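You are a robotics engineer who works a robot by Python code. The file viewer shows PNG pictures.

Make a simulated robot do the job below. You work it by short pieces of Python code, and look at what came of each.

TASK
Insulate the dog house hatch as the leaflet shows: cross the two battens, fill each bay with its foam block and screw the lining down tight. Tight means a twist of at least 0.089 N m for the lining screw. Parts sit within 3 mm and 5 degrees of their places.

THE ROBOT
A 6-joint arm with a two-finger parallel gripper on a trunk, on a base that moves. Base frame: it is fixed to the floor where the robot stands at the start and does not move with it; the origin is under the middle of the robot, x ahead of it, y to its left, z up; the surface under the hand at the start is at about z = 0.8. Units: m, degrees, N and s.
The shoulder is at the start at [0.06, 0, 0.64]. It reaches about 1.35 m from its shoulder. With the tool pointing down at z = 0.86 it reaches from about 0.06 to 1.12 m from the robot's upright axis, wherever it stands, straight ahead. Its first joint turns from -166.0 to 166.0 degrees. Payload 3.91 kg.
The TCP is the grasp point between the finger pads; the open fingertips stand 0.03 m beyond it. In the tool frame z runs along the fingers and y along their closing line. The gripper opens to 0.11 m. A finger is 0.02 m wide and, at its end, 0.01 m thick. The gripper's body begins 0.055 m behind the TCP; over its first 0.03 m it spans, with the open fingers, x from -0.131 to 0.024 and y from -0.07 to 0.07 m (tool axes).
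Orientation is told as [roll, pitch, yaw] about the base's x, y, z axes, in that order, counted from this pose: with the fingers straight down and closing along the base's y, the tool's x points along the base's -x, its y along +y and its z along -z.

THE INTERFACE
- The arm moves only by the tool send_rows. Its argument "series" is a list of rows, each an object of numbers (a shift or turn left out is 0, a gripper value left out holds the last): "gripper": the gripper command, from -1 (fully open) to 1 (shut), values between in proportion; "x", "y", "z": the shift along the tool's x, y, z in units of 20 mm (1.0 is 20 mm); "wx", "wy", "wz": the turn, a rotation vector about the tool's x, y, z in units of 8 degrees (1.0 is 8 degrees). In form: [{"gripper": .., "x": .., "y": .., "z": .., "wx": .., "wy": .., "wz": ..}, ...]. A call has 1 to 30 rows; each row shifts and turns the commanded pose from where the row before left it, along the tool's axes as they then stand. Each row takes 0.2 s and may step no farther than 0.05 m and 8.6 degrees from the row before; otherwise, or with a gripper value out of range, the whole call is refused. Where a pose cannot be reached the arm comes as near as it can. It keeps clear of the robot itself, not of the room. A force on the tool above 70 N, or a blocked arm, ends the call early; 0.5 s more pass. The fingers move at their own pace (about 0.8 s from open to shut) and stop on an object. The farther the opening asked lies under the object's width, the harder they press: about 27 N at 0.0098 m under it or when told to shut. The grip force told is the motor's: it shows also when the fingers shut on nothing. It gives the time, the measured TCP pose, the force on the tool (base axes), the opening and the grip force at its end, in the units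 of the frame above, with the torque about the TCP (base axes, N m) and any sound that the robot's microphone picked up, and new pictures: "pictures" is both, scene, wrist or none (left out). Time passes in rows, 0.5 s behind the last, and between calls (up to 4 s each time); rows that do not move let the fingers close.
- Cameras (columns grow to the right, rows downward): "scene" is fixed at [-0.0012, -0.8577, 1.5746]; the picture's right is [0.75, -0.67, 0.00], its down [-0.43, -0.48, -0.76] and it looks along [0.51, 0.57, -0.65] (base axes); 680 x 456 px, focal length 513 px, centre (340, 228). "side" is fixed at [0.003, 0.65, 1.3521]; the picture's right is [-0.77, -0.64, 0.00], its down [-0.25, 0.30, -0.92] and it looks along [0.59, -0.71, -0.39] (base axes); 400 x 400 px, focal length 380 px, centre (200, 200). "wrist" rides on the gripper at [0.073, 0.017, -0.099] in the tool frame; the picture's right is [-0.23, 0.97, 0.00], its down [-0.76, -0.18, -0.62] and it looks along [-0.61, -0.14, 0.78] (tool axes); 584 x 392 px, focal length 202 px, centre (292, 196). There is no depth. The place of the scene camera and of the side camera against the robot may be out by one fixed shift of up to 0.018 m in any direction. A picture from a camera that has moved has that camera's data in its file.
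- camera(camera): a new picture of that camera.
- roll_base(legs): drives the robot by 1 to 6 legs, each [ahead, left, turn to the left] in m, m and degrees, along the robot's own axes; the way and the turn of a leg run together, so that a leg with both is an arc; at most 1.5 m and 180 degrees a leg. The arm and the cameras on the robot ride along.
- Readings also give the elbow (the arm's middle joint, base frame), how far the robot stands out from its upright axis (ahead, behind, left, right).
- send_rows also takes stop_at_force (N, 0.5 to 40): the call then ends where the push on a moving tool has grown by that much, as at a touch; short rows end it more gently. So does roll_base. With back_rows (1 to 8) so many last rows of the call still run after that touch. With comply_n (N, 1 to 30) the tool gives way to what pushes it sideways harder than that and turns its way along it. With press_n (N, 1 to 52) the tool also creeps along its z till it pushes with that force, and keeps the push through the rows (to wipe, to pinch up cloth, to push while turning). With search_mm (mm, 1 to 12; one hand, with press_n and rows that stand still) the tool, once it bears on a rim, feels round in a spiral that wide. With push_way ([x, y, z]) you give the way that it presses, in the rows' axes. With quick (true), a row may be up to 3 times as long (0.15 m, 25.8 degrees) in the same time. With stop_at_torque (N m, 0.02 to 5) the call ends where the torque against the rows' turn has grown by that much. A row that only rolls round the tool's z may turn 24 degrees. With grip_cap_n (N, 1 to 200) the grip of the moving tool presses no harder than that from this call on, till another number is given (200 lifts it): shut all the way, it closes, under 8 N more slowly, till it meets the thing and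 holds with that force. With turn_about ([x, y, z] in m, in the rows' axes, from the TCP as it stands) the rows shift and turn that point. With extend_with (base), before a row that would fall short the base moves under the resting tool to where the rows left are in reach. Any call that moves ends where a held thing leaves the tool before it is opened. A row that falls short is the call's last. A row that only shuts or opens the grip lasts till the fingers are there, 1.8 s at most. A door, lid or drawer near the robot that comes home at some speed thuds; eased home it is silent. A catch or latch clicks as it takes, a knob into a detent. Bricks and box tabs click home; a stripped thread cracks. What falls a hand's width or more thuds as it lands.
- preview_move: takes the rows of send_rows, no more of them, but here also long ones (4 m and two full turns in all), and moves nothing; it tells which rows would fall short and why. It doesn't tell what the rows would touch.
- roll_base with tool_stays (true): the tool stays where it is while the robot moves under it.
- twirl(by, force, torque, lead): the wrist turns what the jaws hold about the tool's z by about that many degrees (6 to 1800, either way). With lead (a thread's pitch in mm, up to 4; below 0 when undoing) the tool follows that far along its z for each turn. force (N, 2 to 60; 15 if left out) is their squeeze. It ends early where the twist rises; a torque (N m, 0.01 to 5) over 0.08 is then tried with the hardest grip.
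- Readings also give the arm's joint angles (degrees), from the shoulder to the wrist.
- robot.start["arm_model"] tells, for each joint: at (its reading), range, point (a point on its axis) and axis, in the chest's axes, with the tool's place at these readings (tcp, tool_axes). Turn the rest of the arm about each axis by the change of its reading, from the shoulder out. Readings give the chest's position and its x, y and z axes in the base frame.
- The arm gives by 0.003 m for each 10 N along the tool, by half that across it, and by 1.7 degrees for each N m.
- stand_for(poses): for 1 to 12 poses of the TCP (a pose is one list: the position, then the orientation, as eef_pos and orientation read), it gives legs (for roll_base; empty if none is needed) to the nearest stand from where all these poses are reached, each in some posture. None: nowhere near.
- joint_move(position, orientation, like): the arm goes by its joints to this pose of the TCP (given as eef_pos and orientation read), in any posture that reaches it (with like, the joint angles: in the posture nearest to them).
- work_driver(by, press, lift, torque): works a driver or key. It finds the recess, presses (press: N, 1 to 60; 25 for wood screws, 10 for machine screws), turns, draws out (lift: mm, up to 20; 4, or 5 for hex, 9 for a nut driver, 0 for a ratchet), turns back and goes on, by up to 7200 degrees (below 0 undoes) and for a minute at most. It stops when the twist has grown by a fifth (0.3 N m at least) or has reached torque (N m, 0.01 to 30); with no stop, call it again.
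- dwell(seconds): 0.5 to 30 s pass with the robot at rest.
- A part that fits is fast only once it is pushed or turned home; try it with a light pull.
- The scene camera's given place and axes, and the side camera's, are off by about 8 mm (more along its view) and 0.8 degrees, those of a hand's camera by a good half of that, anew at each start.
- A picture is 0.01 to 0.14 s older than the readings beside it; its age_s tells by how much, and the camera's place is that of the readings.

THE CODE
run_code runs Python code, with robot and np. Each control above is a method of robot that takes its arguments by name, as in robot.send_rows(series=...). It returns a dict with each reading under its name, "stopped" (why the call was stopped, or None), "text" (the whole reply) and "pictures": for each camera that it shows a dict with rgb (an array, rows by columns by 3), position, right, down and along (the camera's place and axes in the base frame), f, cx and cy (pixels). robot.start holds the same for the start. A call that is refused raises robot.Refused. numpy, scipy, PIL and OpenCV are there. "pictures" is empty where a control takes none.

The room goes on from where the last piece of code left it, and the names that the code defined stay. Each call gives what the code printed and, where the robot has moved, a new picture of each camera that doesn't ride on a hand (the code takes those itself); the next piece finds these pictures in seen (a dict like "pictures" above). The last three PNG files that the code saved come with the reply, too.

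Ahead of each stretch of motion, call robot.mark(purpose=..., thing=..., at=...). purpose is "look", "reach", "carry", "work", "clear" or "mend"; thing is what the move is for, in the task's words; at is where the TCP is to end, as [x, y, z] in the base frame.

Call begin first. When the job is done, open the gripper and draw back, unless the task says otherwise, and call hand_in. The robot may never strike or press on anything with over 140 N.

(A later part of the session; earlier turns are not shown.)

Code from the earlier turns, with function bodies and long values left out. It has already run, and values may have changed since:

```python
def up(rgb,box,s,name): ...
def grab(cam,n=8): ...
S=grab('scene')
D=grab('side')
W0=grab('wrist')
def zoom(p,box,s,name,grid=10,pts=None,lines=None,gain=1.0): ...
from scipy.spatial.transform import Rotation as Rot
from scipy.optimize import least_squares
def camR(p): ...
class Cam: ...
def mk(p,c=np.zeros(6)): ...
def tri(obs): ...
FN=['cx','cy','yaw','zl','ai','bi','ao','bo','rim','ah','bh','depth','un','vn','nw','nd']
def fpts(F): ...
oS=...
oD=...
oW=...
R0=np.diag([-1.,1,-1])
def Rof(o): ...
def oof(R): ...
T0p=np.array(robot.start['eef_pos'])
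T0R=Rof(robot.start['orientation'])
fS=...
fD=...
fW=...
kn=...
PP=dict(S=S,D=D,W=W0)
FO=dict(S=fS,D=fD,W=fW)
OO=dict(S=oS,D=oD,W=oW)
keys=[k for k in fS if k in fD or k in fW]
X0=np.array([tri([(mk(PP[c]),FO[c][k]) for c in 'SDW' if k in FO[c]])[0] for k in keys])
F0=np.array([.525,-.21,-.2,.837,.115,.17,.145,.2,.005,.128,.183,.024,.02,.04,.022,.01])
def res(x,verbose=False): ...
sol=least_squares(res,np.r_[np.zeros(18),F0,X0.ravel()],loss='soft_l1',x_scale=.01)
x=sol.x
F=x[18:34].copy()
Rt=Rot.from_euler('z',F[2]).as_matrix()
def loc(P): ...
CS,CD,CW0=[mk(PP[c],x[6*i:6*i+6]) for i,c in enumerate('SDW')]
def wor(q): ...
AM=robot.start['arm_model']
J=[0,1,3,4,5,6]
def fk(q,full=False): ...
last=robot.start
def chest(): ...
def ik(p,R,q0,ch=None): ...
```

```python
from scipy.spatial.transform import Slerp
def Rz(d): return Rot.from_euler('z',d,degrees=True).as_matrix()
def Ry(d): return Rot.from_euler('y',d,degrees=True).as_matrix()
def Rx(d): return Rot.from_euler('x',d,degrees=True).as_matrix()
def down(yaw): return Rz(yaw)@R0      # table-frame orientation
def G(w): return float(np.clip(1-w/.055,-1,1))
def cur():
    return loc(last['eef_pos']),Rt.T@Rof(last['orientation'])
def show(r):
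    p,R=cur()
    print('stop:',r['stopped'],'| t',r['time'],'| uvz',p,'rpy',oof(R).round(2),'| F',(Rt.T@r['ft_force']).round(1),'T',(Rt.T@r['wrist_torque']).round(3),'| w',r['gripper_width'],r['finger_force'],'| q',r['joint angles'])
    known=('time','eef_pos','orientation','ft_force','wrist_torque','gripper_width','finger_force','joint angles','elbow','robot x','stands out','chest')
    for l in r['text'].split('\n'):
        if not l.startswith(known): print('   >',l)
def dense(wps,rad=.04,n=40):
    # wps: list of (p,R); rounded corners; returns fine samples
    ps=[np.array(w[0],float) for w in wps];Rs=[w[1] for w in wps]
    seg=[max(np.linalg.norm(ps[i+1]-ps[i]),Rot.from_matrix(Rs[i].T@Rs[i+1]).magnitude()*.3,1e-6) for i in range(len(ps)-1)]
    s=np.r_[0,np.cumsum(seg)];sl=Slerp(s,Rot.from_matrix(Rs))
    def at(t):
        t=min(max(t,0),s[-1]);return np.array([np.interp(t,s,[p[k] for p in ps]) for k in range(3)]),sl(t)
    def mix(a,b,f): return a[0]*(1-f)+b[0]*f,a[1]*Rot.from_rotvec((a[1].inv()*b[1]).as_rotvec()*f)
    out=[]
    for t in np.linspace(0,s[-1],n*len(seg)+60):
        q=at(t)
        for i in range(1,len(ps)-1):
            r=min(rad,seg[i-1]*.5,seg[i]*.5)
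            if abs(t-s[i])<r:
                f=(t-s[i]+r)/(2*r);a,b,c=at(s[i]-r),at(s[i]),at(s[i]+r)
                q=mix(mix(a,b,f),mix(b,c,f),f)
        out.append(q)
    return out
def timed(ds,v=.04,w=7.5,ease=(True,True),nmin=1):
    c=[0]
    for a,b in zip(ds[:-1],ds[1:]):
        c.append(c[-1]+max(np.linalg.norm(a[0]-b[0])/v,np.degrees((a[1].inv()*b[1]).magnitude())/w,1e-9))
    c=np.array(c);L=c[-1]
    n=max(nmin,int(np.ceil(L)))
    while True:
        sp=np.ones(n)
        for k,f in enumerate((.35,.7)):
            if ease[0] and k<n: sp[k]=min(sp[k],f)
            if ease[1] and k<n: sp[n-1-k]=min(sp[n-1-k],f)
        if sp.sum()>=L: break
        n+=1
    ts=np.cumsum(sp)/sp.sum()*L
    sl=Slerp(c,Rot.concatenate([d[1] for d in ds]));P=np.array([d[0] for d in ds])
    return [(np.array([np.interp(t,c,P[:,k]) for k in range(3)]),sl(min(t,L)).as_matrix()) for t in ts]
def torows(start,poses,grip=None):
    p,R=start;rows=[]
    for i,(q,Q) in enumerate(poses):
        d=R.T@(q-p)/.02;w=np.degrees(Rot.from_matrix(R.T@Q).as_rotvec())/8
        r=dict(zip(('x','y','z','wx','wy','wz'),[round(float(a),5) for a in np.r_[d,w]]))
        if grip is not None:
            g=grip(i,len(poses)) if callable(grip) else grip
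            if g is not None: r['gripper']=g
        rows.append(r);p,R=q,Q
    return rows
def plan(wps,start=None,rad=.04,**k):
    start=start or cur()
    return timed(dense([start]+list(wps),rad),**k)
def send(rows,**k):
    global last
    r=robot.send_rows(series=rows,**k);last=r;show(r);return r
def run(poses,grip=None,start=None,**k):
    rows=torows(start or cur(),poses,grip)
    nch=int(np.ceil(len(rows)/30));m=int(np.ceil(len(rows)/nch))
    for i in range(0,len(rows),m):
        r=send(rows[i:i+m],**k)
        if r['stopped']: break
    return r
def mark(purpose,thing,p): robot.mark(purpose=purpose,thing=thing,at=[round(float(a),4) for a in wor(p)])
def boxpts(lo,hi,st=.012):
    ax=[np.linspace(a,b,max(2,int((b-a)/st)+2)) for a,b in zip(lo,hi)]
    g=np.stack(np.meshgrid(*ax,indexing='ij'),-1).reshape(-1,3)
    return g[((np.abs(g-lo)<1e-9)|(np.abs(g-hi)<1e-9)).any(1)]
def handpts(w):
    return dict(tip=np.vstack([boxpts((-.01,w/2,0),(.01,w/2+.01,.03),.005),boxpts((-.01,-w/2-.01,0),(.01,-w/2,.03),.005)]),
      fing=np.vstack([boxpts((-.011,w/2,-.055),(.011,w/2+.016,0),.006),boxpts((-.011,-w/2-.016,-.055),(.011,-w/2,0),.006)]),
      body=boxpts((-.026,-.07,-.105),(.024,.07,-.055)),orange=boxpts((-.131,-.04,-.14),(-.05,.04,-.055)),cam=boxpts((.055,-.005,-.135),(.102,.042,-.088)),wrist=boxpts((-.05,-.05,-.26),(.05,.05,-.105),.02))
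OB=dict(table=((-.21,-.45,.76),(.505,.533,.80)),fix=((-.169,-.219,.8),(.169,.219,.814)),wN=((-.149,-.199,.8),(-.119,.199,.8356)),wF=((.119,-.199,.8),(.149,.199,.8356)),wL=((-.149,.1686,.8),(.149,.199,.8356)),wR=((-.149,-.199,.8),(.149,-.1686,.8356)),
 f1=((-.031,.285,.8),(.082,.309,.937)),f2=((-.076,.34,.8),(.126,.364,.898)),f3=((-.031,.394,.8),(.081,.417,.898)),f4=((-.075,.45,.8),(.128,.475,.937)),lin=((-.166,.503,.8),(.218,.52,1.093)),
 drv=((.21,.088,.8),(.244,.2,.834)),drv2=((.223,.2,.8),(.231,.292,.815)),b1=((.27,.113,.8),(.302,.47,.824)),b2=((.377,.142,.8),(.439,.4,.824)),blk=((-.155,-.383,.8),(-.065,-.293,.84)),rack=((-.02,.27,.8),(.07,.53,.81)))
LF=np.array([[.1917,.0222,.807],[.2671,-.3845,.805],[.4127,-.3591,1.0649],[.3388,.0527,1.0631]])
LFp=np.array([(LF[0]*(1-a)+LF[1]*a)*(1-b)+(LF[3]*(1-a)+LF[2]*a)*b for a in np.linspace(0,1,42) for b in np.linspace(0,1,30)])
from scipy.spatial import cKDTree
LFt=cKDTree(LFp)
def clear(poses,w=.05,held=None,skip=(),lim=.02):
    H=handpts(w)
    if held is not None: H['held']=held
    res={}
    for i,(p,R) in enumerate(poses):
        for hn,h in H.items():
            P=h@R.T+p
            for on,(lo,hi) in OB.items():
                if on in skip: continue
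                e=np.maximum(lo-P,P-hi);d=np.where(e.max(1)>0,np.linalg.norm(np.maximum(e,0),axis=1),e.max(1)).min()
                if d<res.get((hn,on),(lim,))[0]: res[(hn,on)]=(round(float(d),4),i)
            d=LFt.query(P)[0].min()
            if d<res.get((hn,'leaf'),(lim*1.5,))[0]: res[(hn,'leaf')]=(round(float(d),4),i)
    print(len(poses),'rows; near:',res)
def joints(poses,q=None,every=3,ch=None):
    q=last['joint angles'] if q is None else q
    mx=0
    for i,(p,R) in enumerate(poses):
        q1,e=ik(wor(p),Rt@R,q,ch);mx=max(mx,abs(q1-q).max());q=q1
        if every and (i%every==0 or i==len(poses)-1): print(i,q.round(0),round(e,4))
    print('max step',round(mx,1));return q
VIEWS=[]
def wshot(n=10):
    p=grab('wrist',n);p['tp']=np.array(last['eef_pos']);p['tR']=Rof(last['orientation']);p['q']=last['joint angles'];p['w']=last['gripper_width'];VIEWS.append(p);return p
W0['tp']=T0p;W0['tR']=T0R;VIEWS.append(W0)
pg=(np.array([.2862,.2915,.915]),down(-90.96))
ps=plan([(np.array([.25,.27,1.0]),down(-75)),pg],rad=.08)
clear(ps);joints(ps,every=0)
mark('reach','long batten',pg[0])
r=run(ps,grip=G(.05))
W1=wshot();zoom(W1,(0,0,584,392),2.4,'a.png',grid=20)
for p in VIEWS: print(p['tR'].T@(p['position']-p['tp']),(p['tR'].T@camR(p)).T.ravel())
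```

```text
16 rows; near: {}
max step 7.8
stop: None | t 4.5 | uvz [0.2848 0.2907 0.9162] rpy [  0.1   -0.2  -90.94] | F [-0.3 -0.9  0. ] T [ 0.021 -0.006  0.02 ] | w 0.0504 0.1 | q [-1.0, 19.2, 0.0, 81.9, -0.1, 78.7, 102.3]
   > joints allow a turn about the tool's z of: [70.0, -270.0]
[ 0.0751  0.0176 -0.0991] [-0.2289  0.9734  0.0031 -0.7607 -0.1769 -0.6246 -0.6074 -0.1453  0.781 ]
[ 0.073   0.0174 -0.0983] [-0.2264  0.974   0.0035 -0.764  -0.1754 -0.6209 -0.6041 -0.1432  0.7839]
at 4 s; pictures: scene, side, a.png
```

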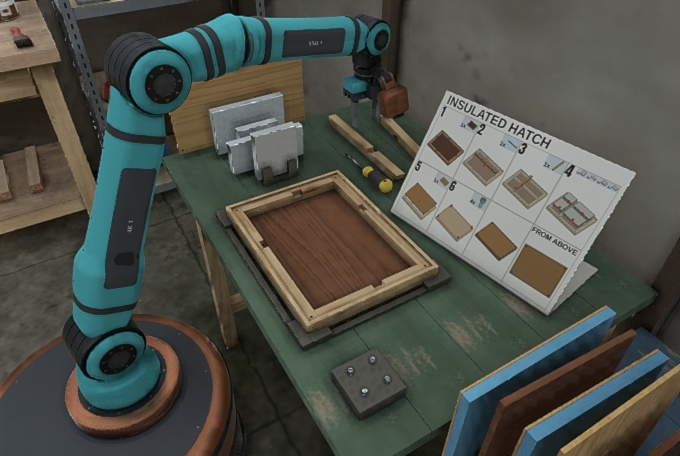

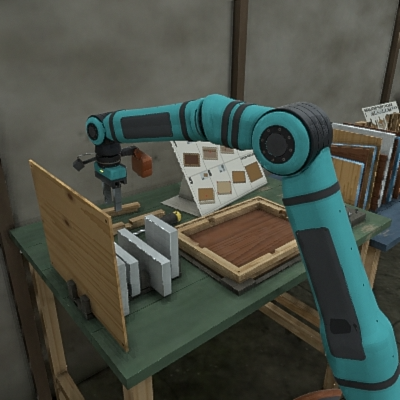

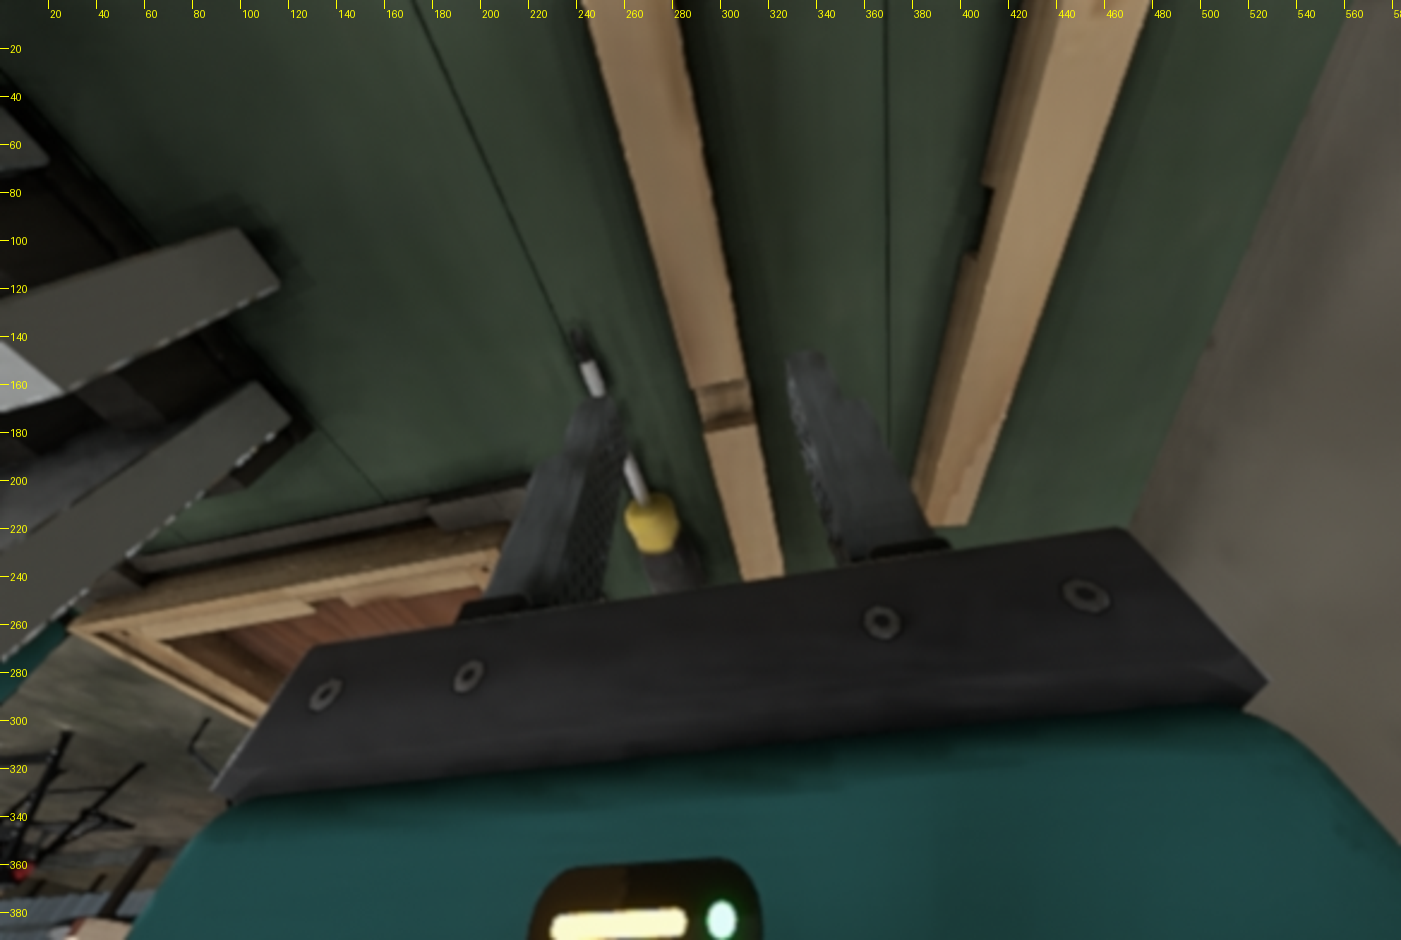

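```python
cW=x[12:18].copy()
C1=mk(W1,cW)
from scipy.ndimage import map_coordinates,gaussian_filter
def edgepts(p,a,b,n=15,half=4,sign=0,ch=None,sig=.6):
    # subpixel strongest gradient across the line a-b (continuous px coords)
    im=p['rgb'].astype(float)
    g=im.mean(2) if ch is None else im@np.array(ch,float)
    g=gaussian_filter(g,sig)
    a=np.array(a,float);b=np.array(b,float);t=(b-a)/np.linalg.norm(b-a);nn=np.array([-t[1],t[0]]);out=[]
    ss=np.arange(-half,half+.01,.1)
    for f in np.linspace(0,1,n):
        c=a+(b-a)*f
        pr=np.mean([map_coordinates(g,[c[1]+ss*nn[1]+k*t[1]-.5,c[0]+ss*nn[0]+k*t[0]-.5],order=3,mode='nearest') for k in(-1,0,1)],0)
        d=np.gradient(pr);d=np.abs(d) if sign==0 else d*sign
        i=np.argmax(d[2:-2])+2
        out.append(c+nn*ss[i])
    return np.array(out)
def fitline(P):
    c=P.mean(0);d=np.linalg.svd(P-c)[2][0];return c,d
for nm,a,b in(('near',(245,10),(286,155)),('far',(282,10),(309,153)),('near2',(294,186),(308,237)),('far2',(316,183),(326,236)),('b2far',(474,10),(405,212))):
    E=edgepts(W1,a,b);P=np.array([loc(C1.onz(e,.824)) for e in E]);k=np.polyfit(P[:,1],P[:,0],1)
    print(nm,P[0],P[-1],'u at .29',np.polyval(k,.29).round(4),'ang',np.degrees(k[0]).round(2),np.std(P[:,0]-np.polyval(k,P[:,1])).round(5))
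for nm,a,b in(('notch l',(290,161.5),(308,158)),('notch r',(296,179.5),(312,177)),('b2 end',(389,219),(401,218.5))):
    E=edgepts(W1,a,b,5,2.5);print(nm,np.mean([loc(C1.onz(e,.824)) for e in E],0))
zoom(W1,(220,110,420,260),7,'a.png',gain=1.6)
zoom(W1,(0,80,220,310),6,'b.png',gain=1.6)
```

```text
near [0.2752 0.3804 0.824 ] [0.2734 0.2697 0.824 ] u at .29 0.2736 ang 0.97 8e-05
far [0.2996 0.3743 0.824 ] [0.2976 0.2662 0.824 ] u at .29 0.2981 ang 1.0 0.00012
near2 [0.2727 0.2304 0.824 ] [0.2706 0.1398 0.824 ] u at .29 0.2739 ang 1.19 0.0001
far2 [0.2972 0.2283 0.824 ] [0.2955 0.1357 0.824 ] u at .29 0.2983 ang 1.04 0.00013
b2far [0.426 0.342 0.824] [0.3979 0.1567 0.824 ] u at .29 0.4181 ang 8.66 8e-05
notch l [0.2849 0.2612 0.824 ]
notch r [0.285  0.2369 0.824 ]
b2 end [0.3861 0.1467 0.824 ]
at 4 s; pictures: a.png, b.png
```

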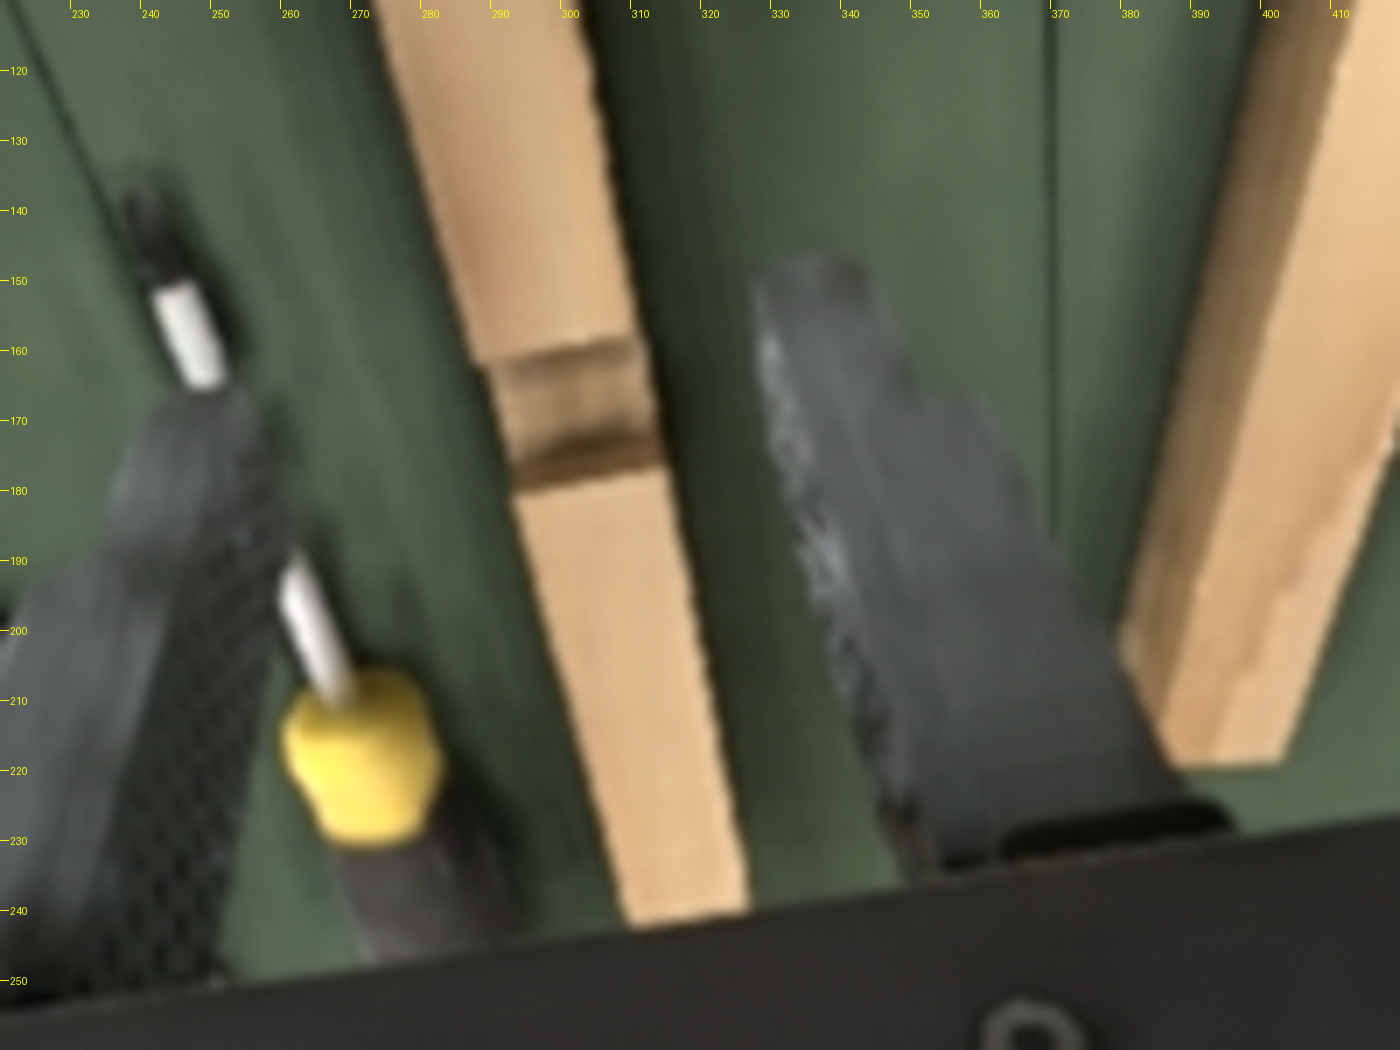

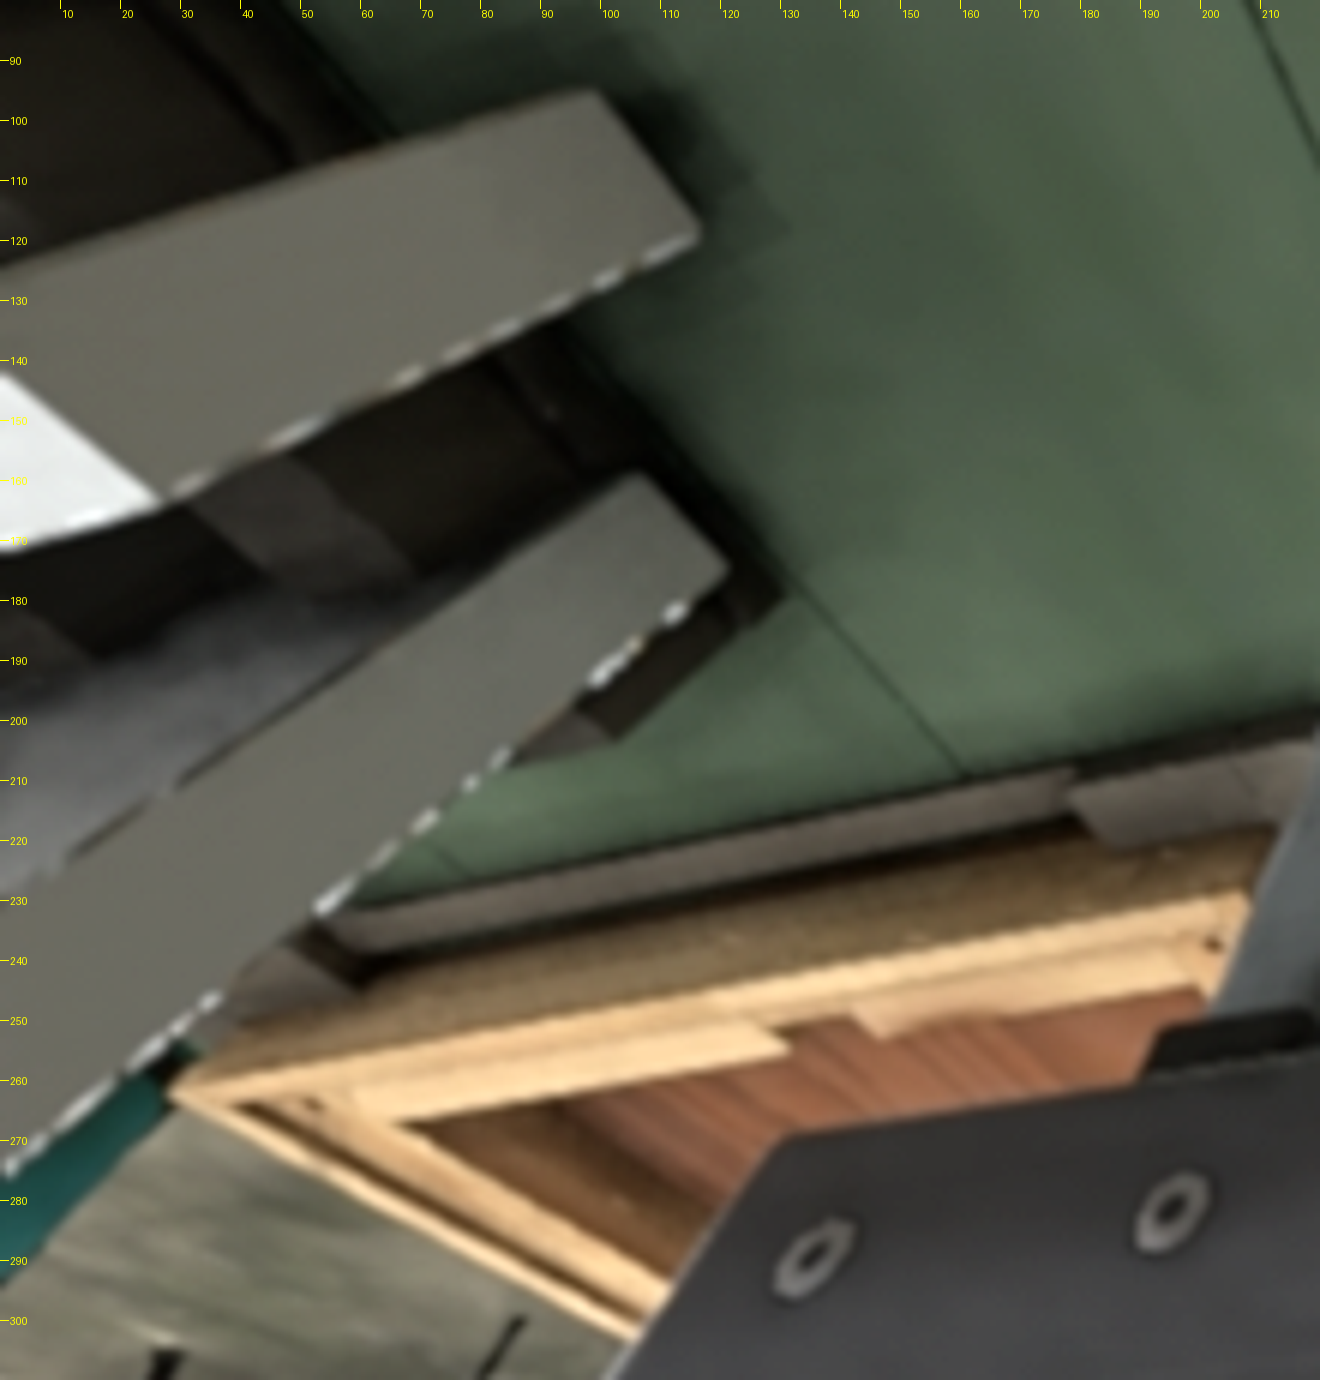

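```python
g1=(np.array([.286,.292,.837]),down(-91.0))
mark('reach','long batten',g1[0])
ps=plan([g1],v=.025)
rows=torows(cur(),ps)+[dict(gripper=G(.008))]
r=send(rows)
W2=wshot();zoom(W2,(120,0,460,270),4,'a.png',grid=20,gain=1.3)
def mount(p): return p['tR'].T@(p['position']-p['tp']),np.degrees(Rot.from_matrix((VIEWS[0]['tR'].T@camR(VIEWS[0])).T@(p['tR'].T@camR(p))).as_rotvec())
def fkw(q):
    cp,cR=chest();P,R=fk(q);return cp+cR@P,cR@R
for p in VIEWS[1:]:
    P,R=fkw(p['q']);print(mount(p),'fk-read',P-p['tp'],np.degrees(Rot.from_matrix(R@p['tR'].T).as_rotvec()))
print(last['chest position'],last['chest axes'],last['robot x, y, heading'])
```

```text
stop: None | t 6.9 | uvz [0.2861 0.2936 0.8371] rpy [  0.1   -0.1  -90.84] | F [0.6 0.6 0.6] T [ 0.162 -0.052 -0.07 ] | w 0.0235 26.8 | q [-1.2, 20.8, 0.0, 87.9, 0.0, 71.1, 102.4]
   > joints allow a turn about the tool's z of: [70.0, -270.0]
(array([ 0.073 ,  0.0174, -0.0983]), array([ 0.2707,  0.0753, -0.1315])) fk-read [-0.0023 -0.0005  0.0022] [ 0.1082 -0.0183  0.021 ]
(array([ 0.072 ,  0.0172, -0.0999]), array([0.1318, 0.0324, 0.0666])) fk-read [-0.0019  0.0001  0.0027] [0.1082 0.0032 0.0013]
[0.063, 0.0002, 0.6398] [[1.0, 0.0, -0.0046], [0.0, 1.0, -0.0001], [0.0046, 0.0001, 1.0]] [0.0003, -0.0012, -0.1]
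at 7 s; pictures: scene, side, a.png
```

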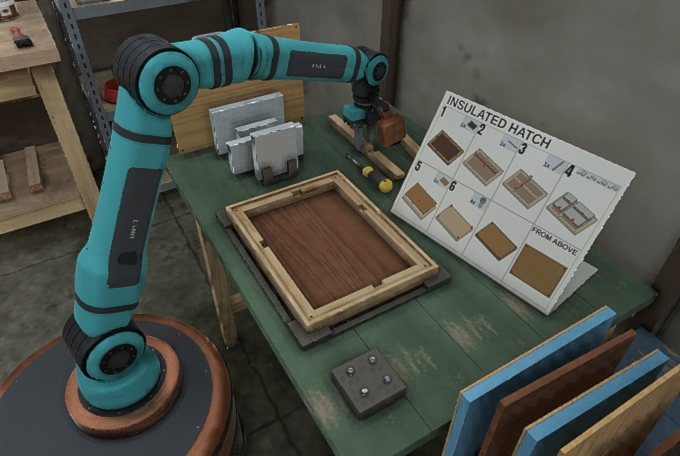

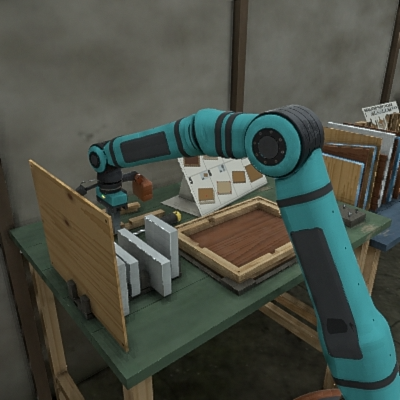

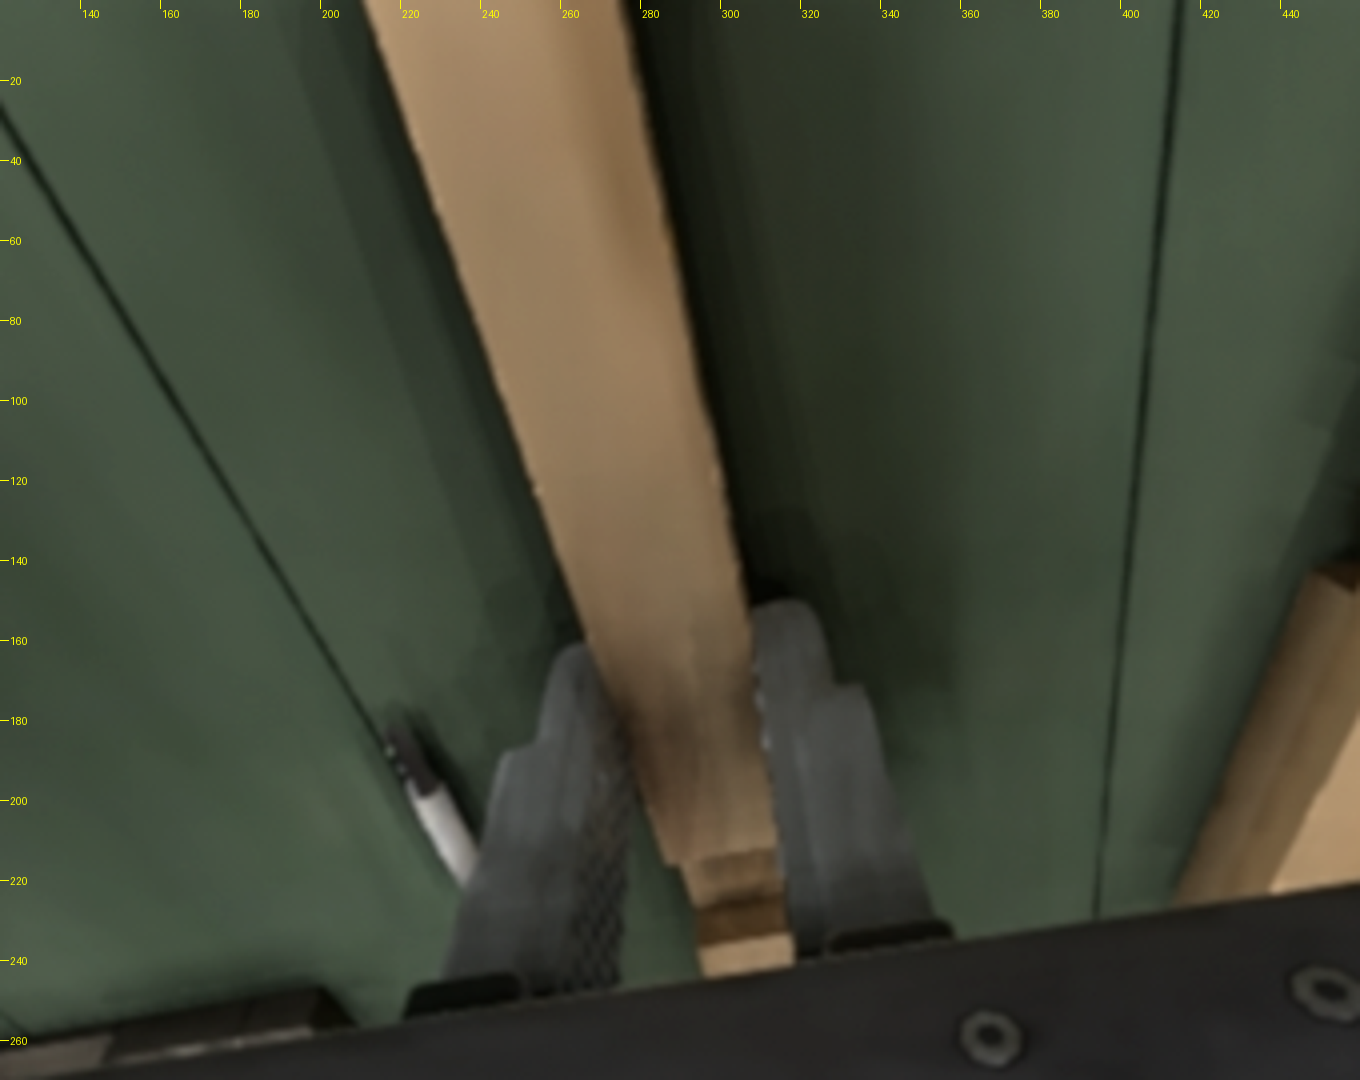

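```python
Mt=np.array([.0733,.0174,-.0991]);MR=Rot.from_matrix([p['tR'].T@camR(p) for p in VIEWS]).mean().as_matrix()
def mkr(p,c):
    R=p['tR']@MR
    return Cam(R@Rot.from_rotvec(c[3:6]).as_matrix(),p['tp']+p['tR']@Mt+R@c[:3],p['f'],p['cx'],p['cy'])
ED={1:dict(near=edgepts(W1,(245,10),(286,155)),far=edgepts(W1,(282,10),(309,153)),nl=edgepts(W1,(290,161.5),(308,158),5,2.5),nr=edgepts(W1,(296,179.5),(312,177),5,2.5),line=None),
    2:dict(near=edgepts(W2,(214,10),(264,150)),far=edgepts(W2,(276,10),(305,142)),nl=edgepts(W2,(293,214.5),(311,212),5,2.5),nr=edgepts(W2,(297,236.5),(315,233.5),5,2.5))}
for f in(mk,mkr):
  for i,p in((1,W1),(2,W2)):
    C=f(p,cW);o=[]
    for nm in('near','far'):
        P=np.array([loc(C.onz(e,.824)) for e in ED[i][nm]]);k=np.polyfit(P[:,1],P[:,0],1);o+=[np.polyval(k,.31),np.degrees(k[0])]
    for nm in('nl','nr'): o.append(np.mean([loc(C.onz(e,.824))[1] for e in ED[i][nm]]))
    print(f.__name__,i,np.array(o),'width',round(o[2]-o[0],5),'mid',round((o[2]+o[0])/2,5),'lap',round(o[4]-o[5],5),round((o[4]+o[5])/2,5),loc(C.t))
```

```text
mk 1 [0.274  0.9652 0.2984 1.0022 0.2612 0.2369] width 0.0245 mid 0.2862 lap 0.02425 0.24906 [0.3022 0.3609 1.0083]
mk 2 [0.2745 1.0876 0.2987 0.6754 0.2616 0.2368] width 0.02421 mid 0.28657 lap 0.02479 0.24917 [0.3031 0.3627 0.9309]
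mkr 1 [0.2737 1.0965 0.2983 1.1147 0.2605 0.2361] width 0.02462 mid 0.286 lap 0.02443 0.24832 [0.3021 0.3612 1.0091]
mkr 2 [0.2749 1.0128 0.2989 0.6038 0.2636 0.239 ] width 0.02404 mid 0.28688 lap 0.0246 0.25133 [0.3033 0.364  0.9301]
at 7 s; pictures: none, as the robot has not moved
```

```python
MS=[(p['tR'].T@(p['position']-p['tp']),p['tR'].T@camR(p)) for p in VIEWS]
def tcp_of(p):
    Rw=camR(p)@MR.T;return loc(p['position']-Rw@Mt),Rt.T@Rw
POSE=[None]
def cur(): return POSE[0]
def show(r):
    w=robot.camera(camera='wrist')['pictures']['wrist']
    POSE[0]=tcp_of(w);tR=Rof(r['orientation'])
    MS.append((tR.T@(w['position']-np.array(r['eef_pos'])),tR.T@camR(w)))
    p,R=cur()
    print('stop:',r['stopped'],'| t',r['time'],'| uvz',p,'(read',loc(r['eef_pos']),') rpy',oof(R).round(2),'| F',(Rt.T@r['ft_force']).round(1),'T',(Rt.T@r['wrist_torque']).round(3),'| w',r['gripper_width'],r['finger_force'],'| q',r['joint angles'])
    known=('time','eef_pos','orientation','ft_force','wrist_torque','gripper_width','finger_force','joint angles','elbow','robot x','stands out','chest','joints allow')
    for l in r['text'].split('\n'):
        if not l.startswith(known): print('   >',l)
POSE[0]=tcp_of(W2);print(cur()[0],oof(cur()[1]))
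p,R=cur()
held=boxpts((-.179,-.012,.014),(.179,.012,.038))
tgt=(np.array([.020,.002,.885]),down(90))
ps=plan([(p+[0,0,.06],R),(np.array([.27,.27,1.0]),down(-75)),(np.array([.12,.14,1.0]),down(10)),(np.array([.025,.01,.95]),down(80)),tgt],rad=.05,w=8.2)
clear(ps,.024,held,skip=('b1',));joints(ps,every=0)
```

```text
[0.2858 0.2923 0.8379] [  0.1505  -0.1143 -90.9101]
27 rows; near: {('held', 'table'): (0.0131, 0), ('held', 'wL'): (0.0114, 26), ('held', 'wR'): (0.0114, 26)}
max step 9.7
at 7 s; pictures: none, as the robot has not moved
```

```python
mark('carry','long batten',(.020,.002,.844))
r=run(ps)
W3=wshot();S3=grab('scene',4);D3=grab('side',4)
zoom(W3,(0,0,584,300),2.4,'a.png',grid=20,gain=1.2)
zoom(S3,(210,130,460,350),5.5,'b.png',gain=1.2)
```

```text
stop: None | t 12.9 | uvz [0.0171 0.0009 0.8827] (read [0.0187 0.0024 0.8835] ) rpy [ 0.59 -0.45 89.46] | F [ 0.   0.4 -0.8] T [ 0.006  0.021 -0.04 ] | w 0.0231 26.7 | q [25.2, -5.0, 0.0, 115.0, 0.3, 70.2, -104.4]
at 13 s; pictures: scene, side, a.png, b.png
```

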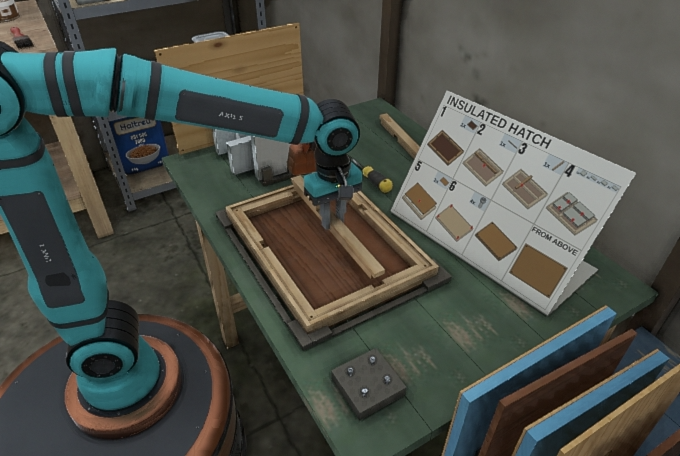

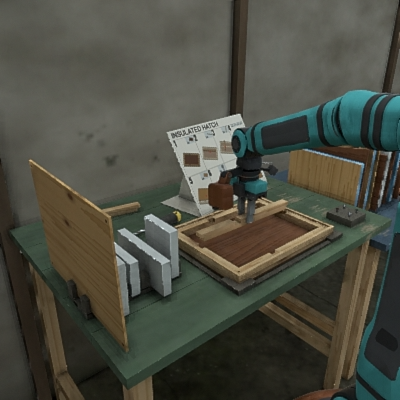

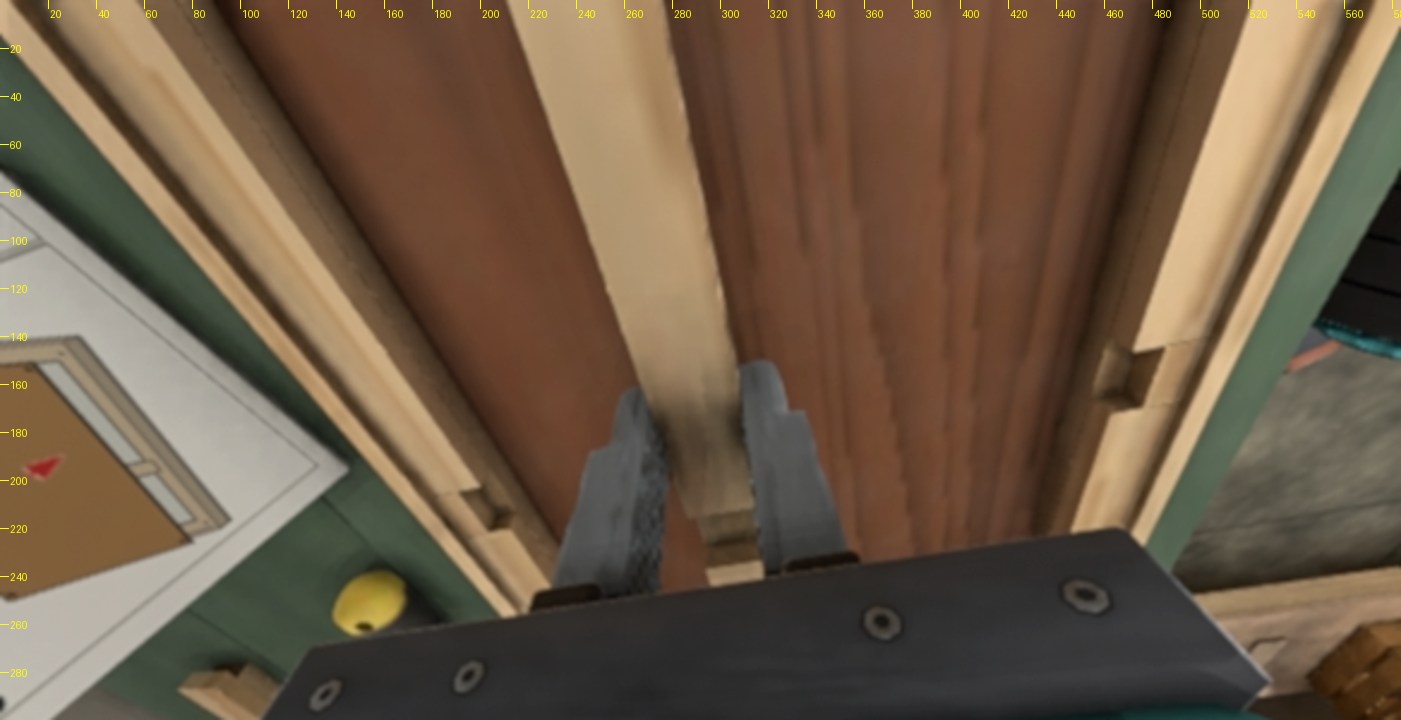

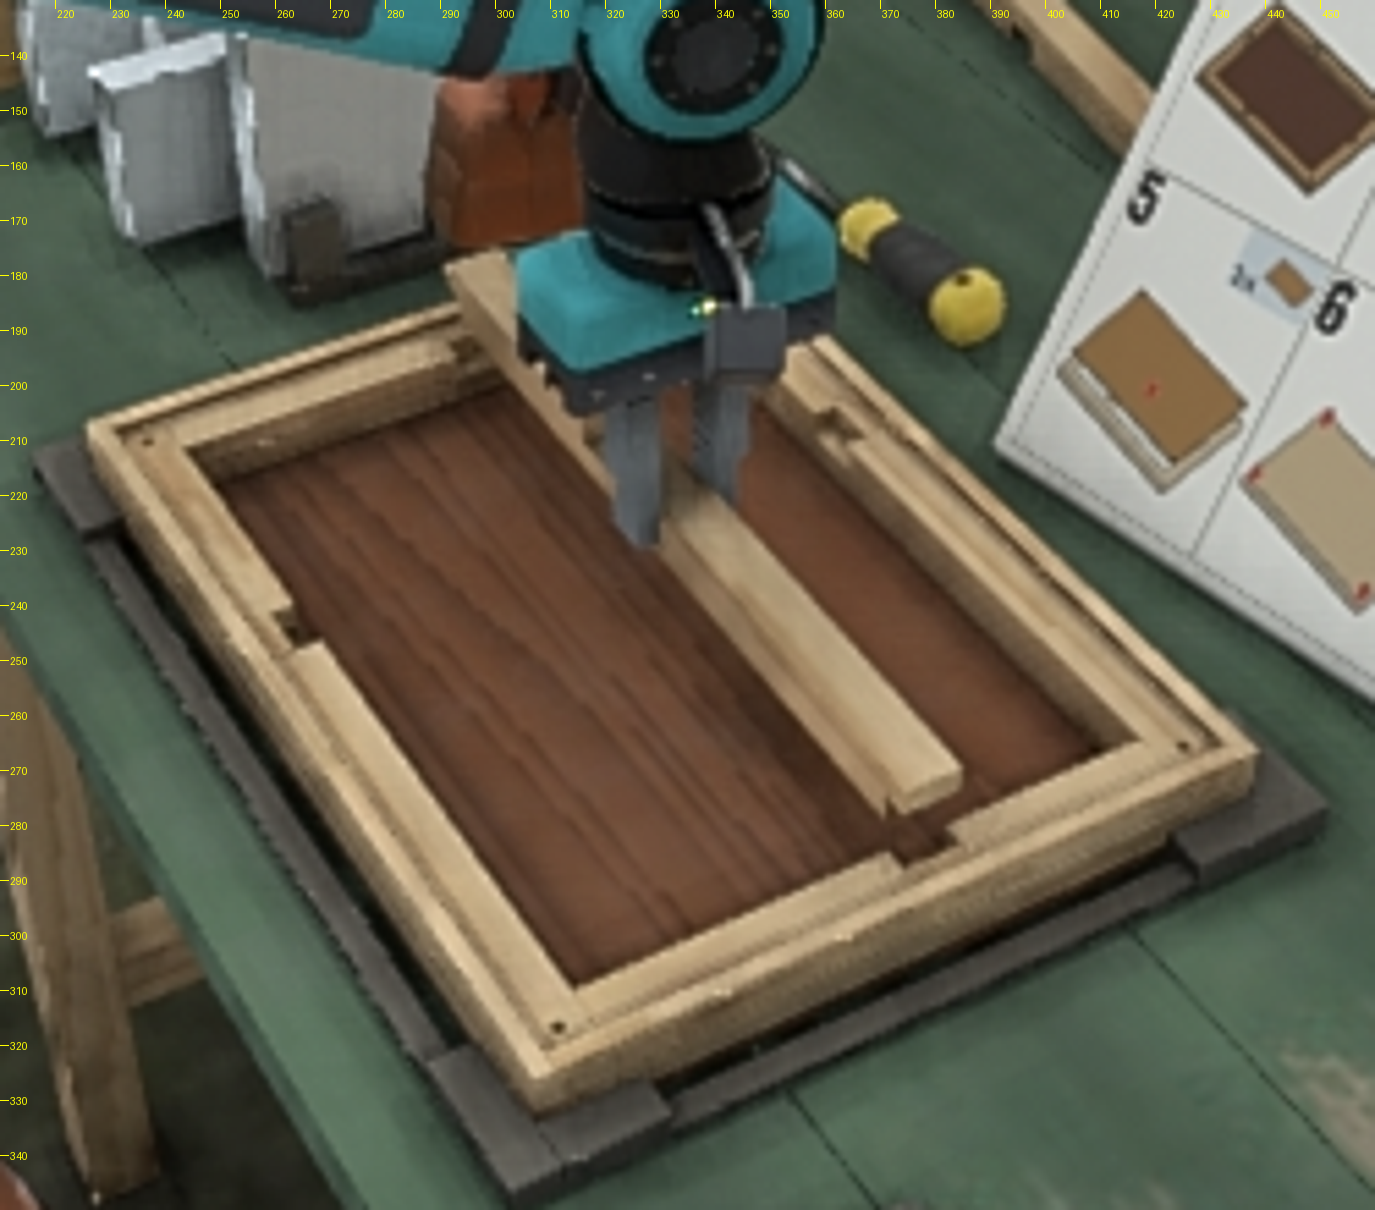

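```python
def ovl(p,C,box,s,name,segs,gain=1.2,pts=None):
    zoom(p,box,s,name,gain=gain,lines=[(C.proj(a),C.proj(b)) for a,b in segs],pts=None if pts is None else [C.proj(q) for q in pts])
C3=mk(W3,cW);FP=fpts(F)
zoom(W3,(420,110,540,200),11,'a.png',gain=1.3,pts=[C3.proj(FP[k]) for k in('nNl','nNr','kNl','kNr')])
zoom(W3,(150,170,260,260),11,'b.png',gain=1.3,pts=[C3.proj(FP[k]) for k in('nFl','nFr','kFl','kFr')])
zoom(S3,(280,165,400,295),9,'c.png',gain=1.3)
```

```text
at 13 s; pictures: a.png, b.png, c.png
```

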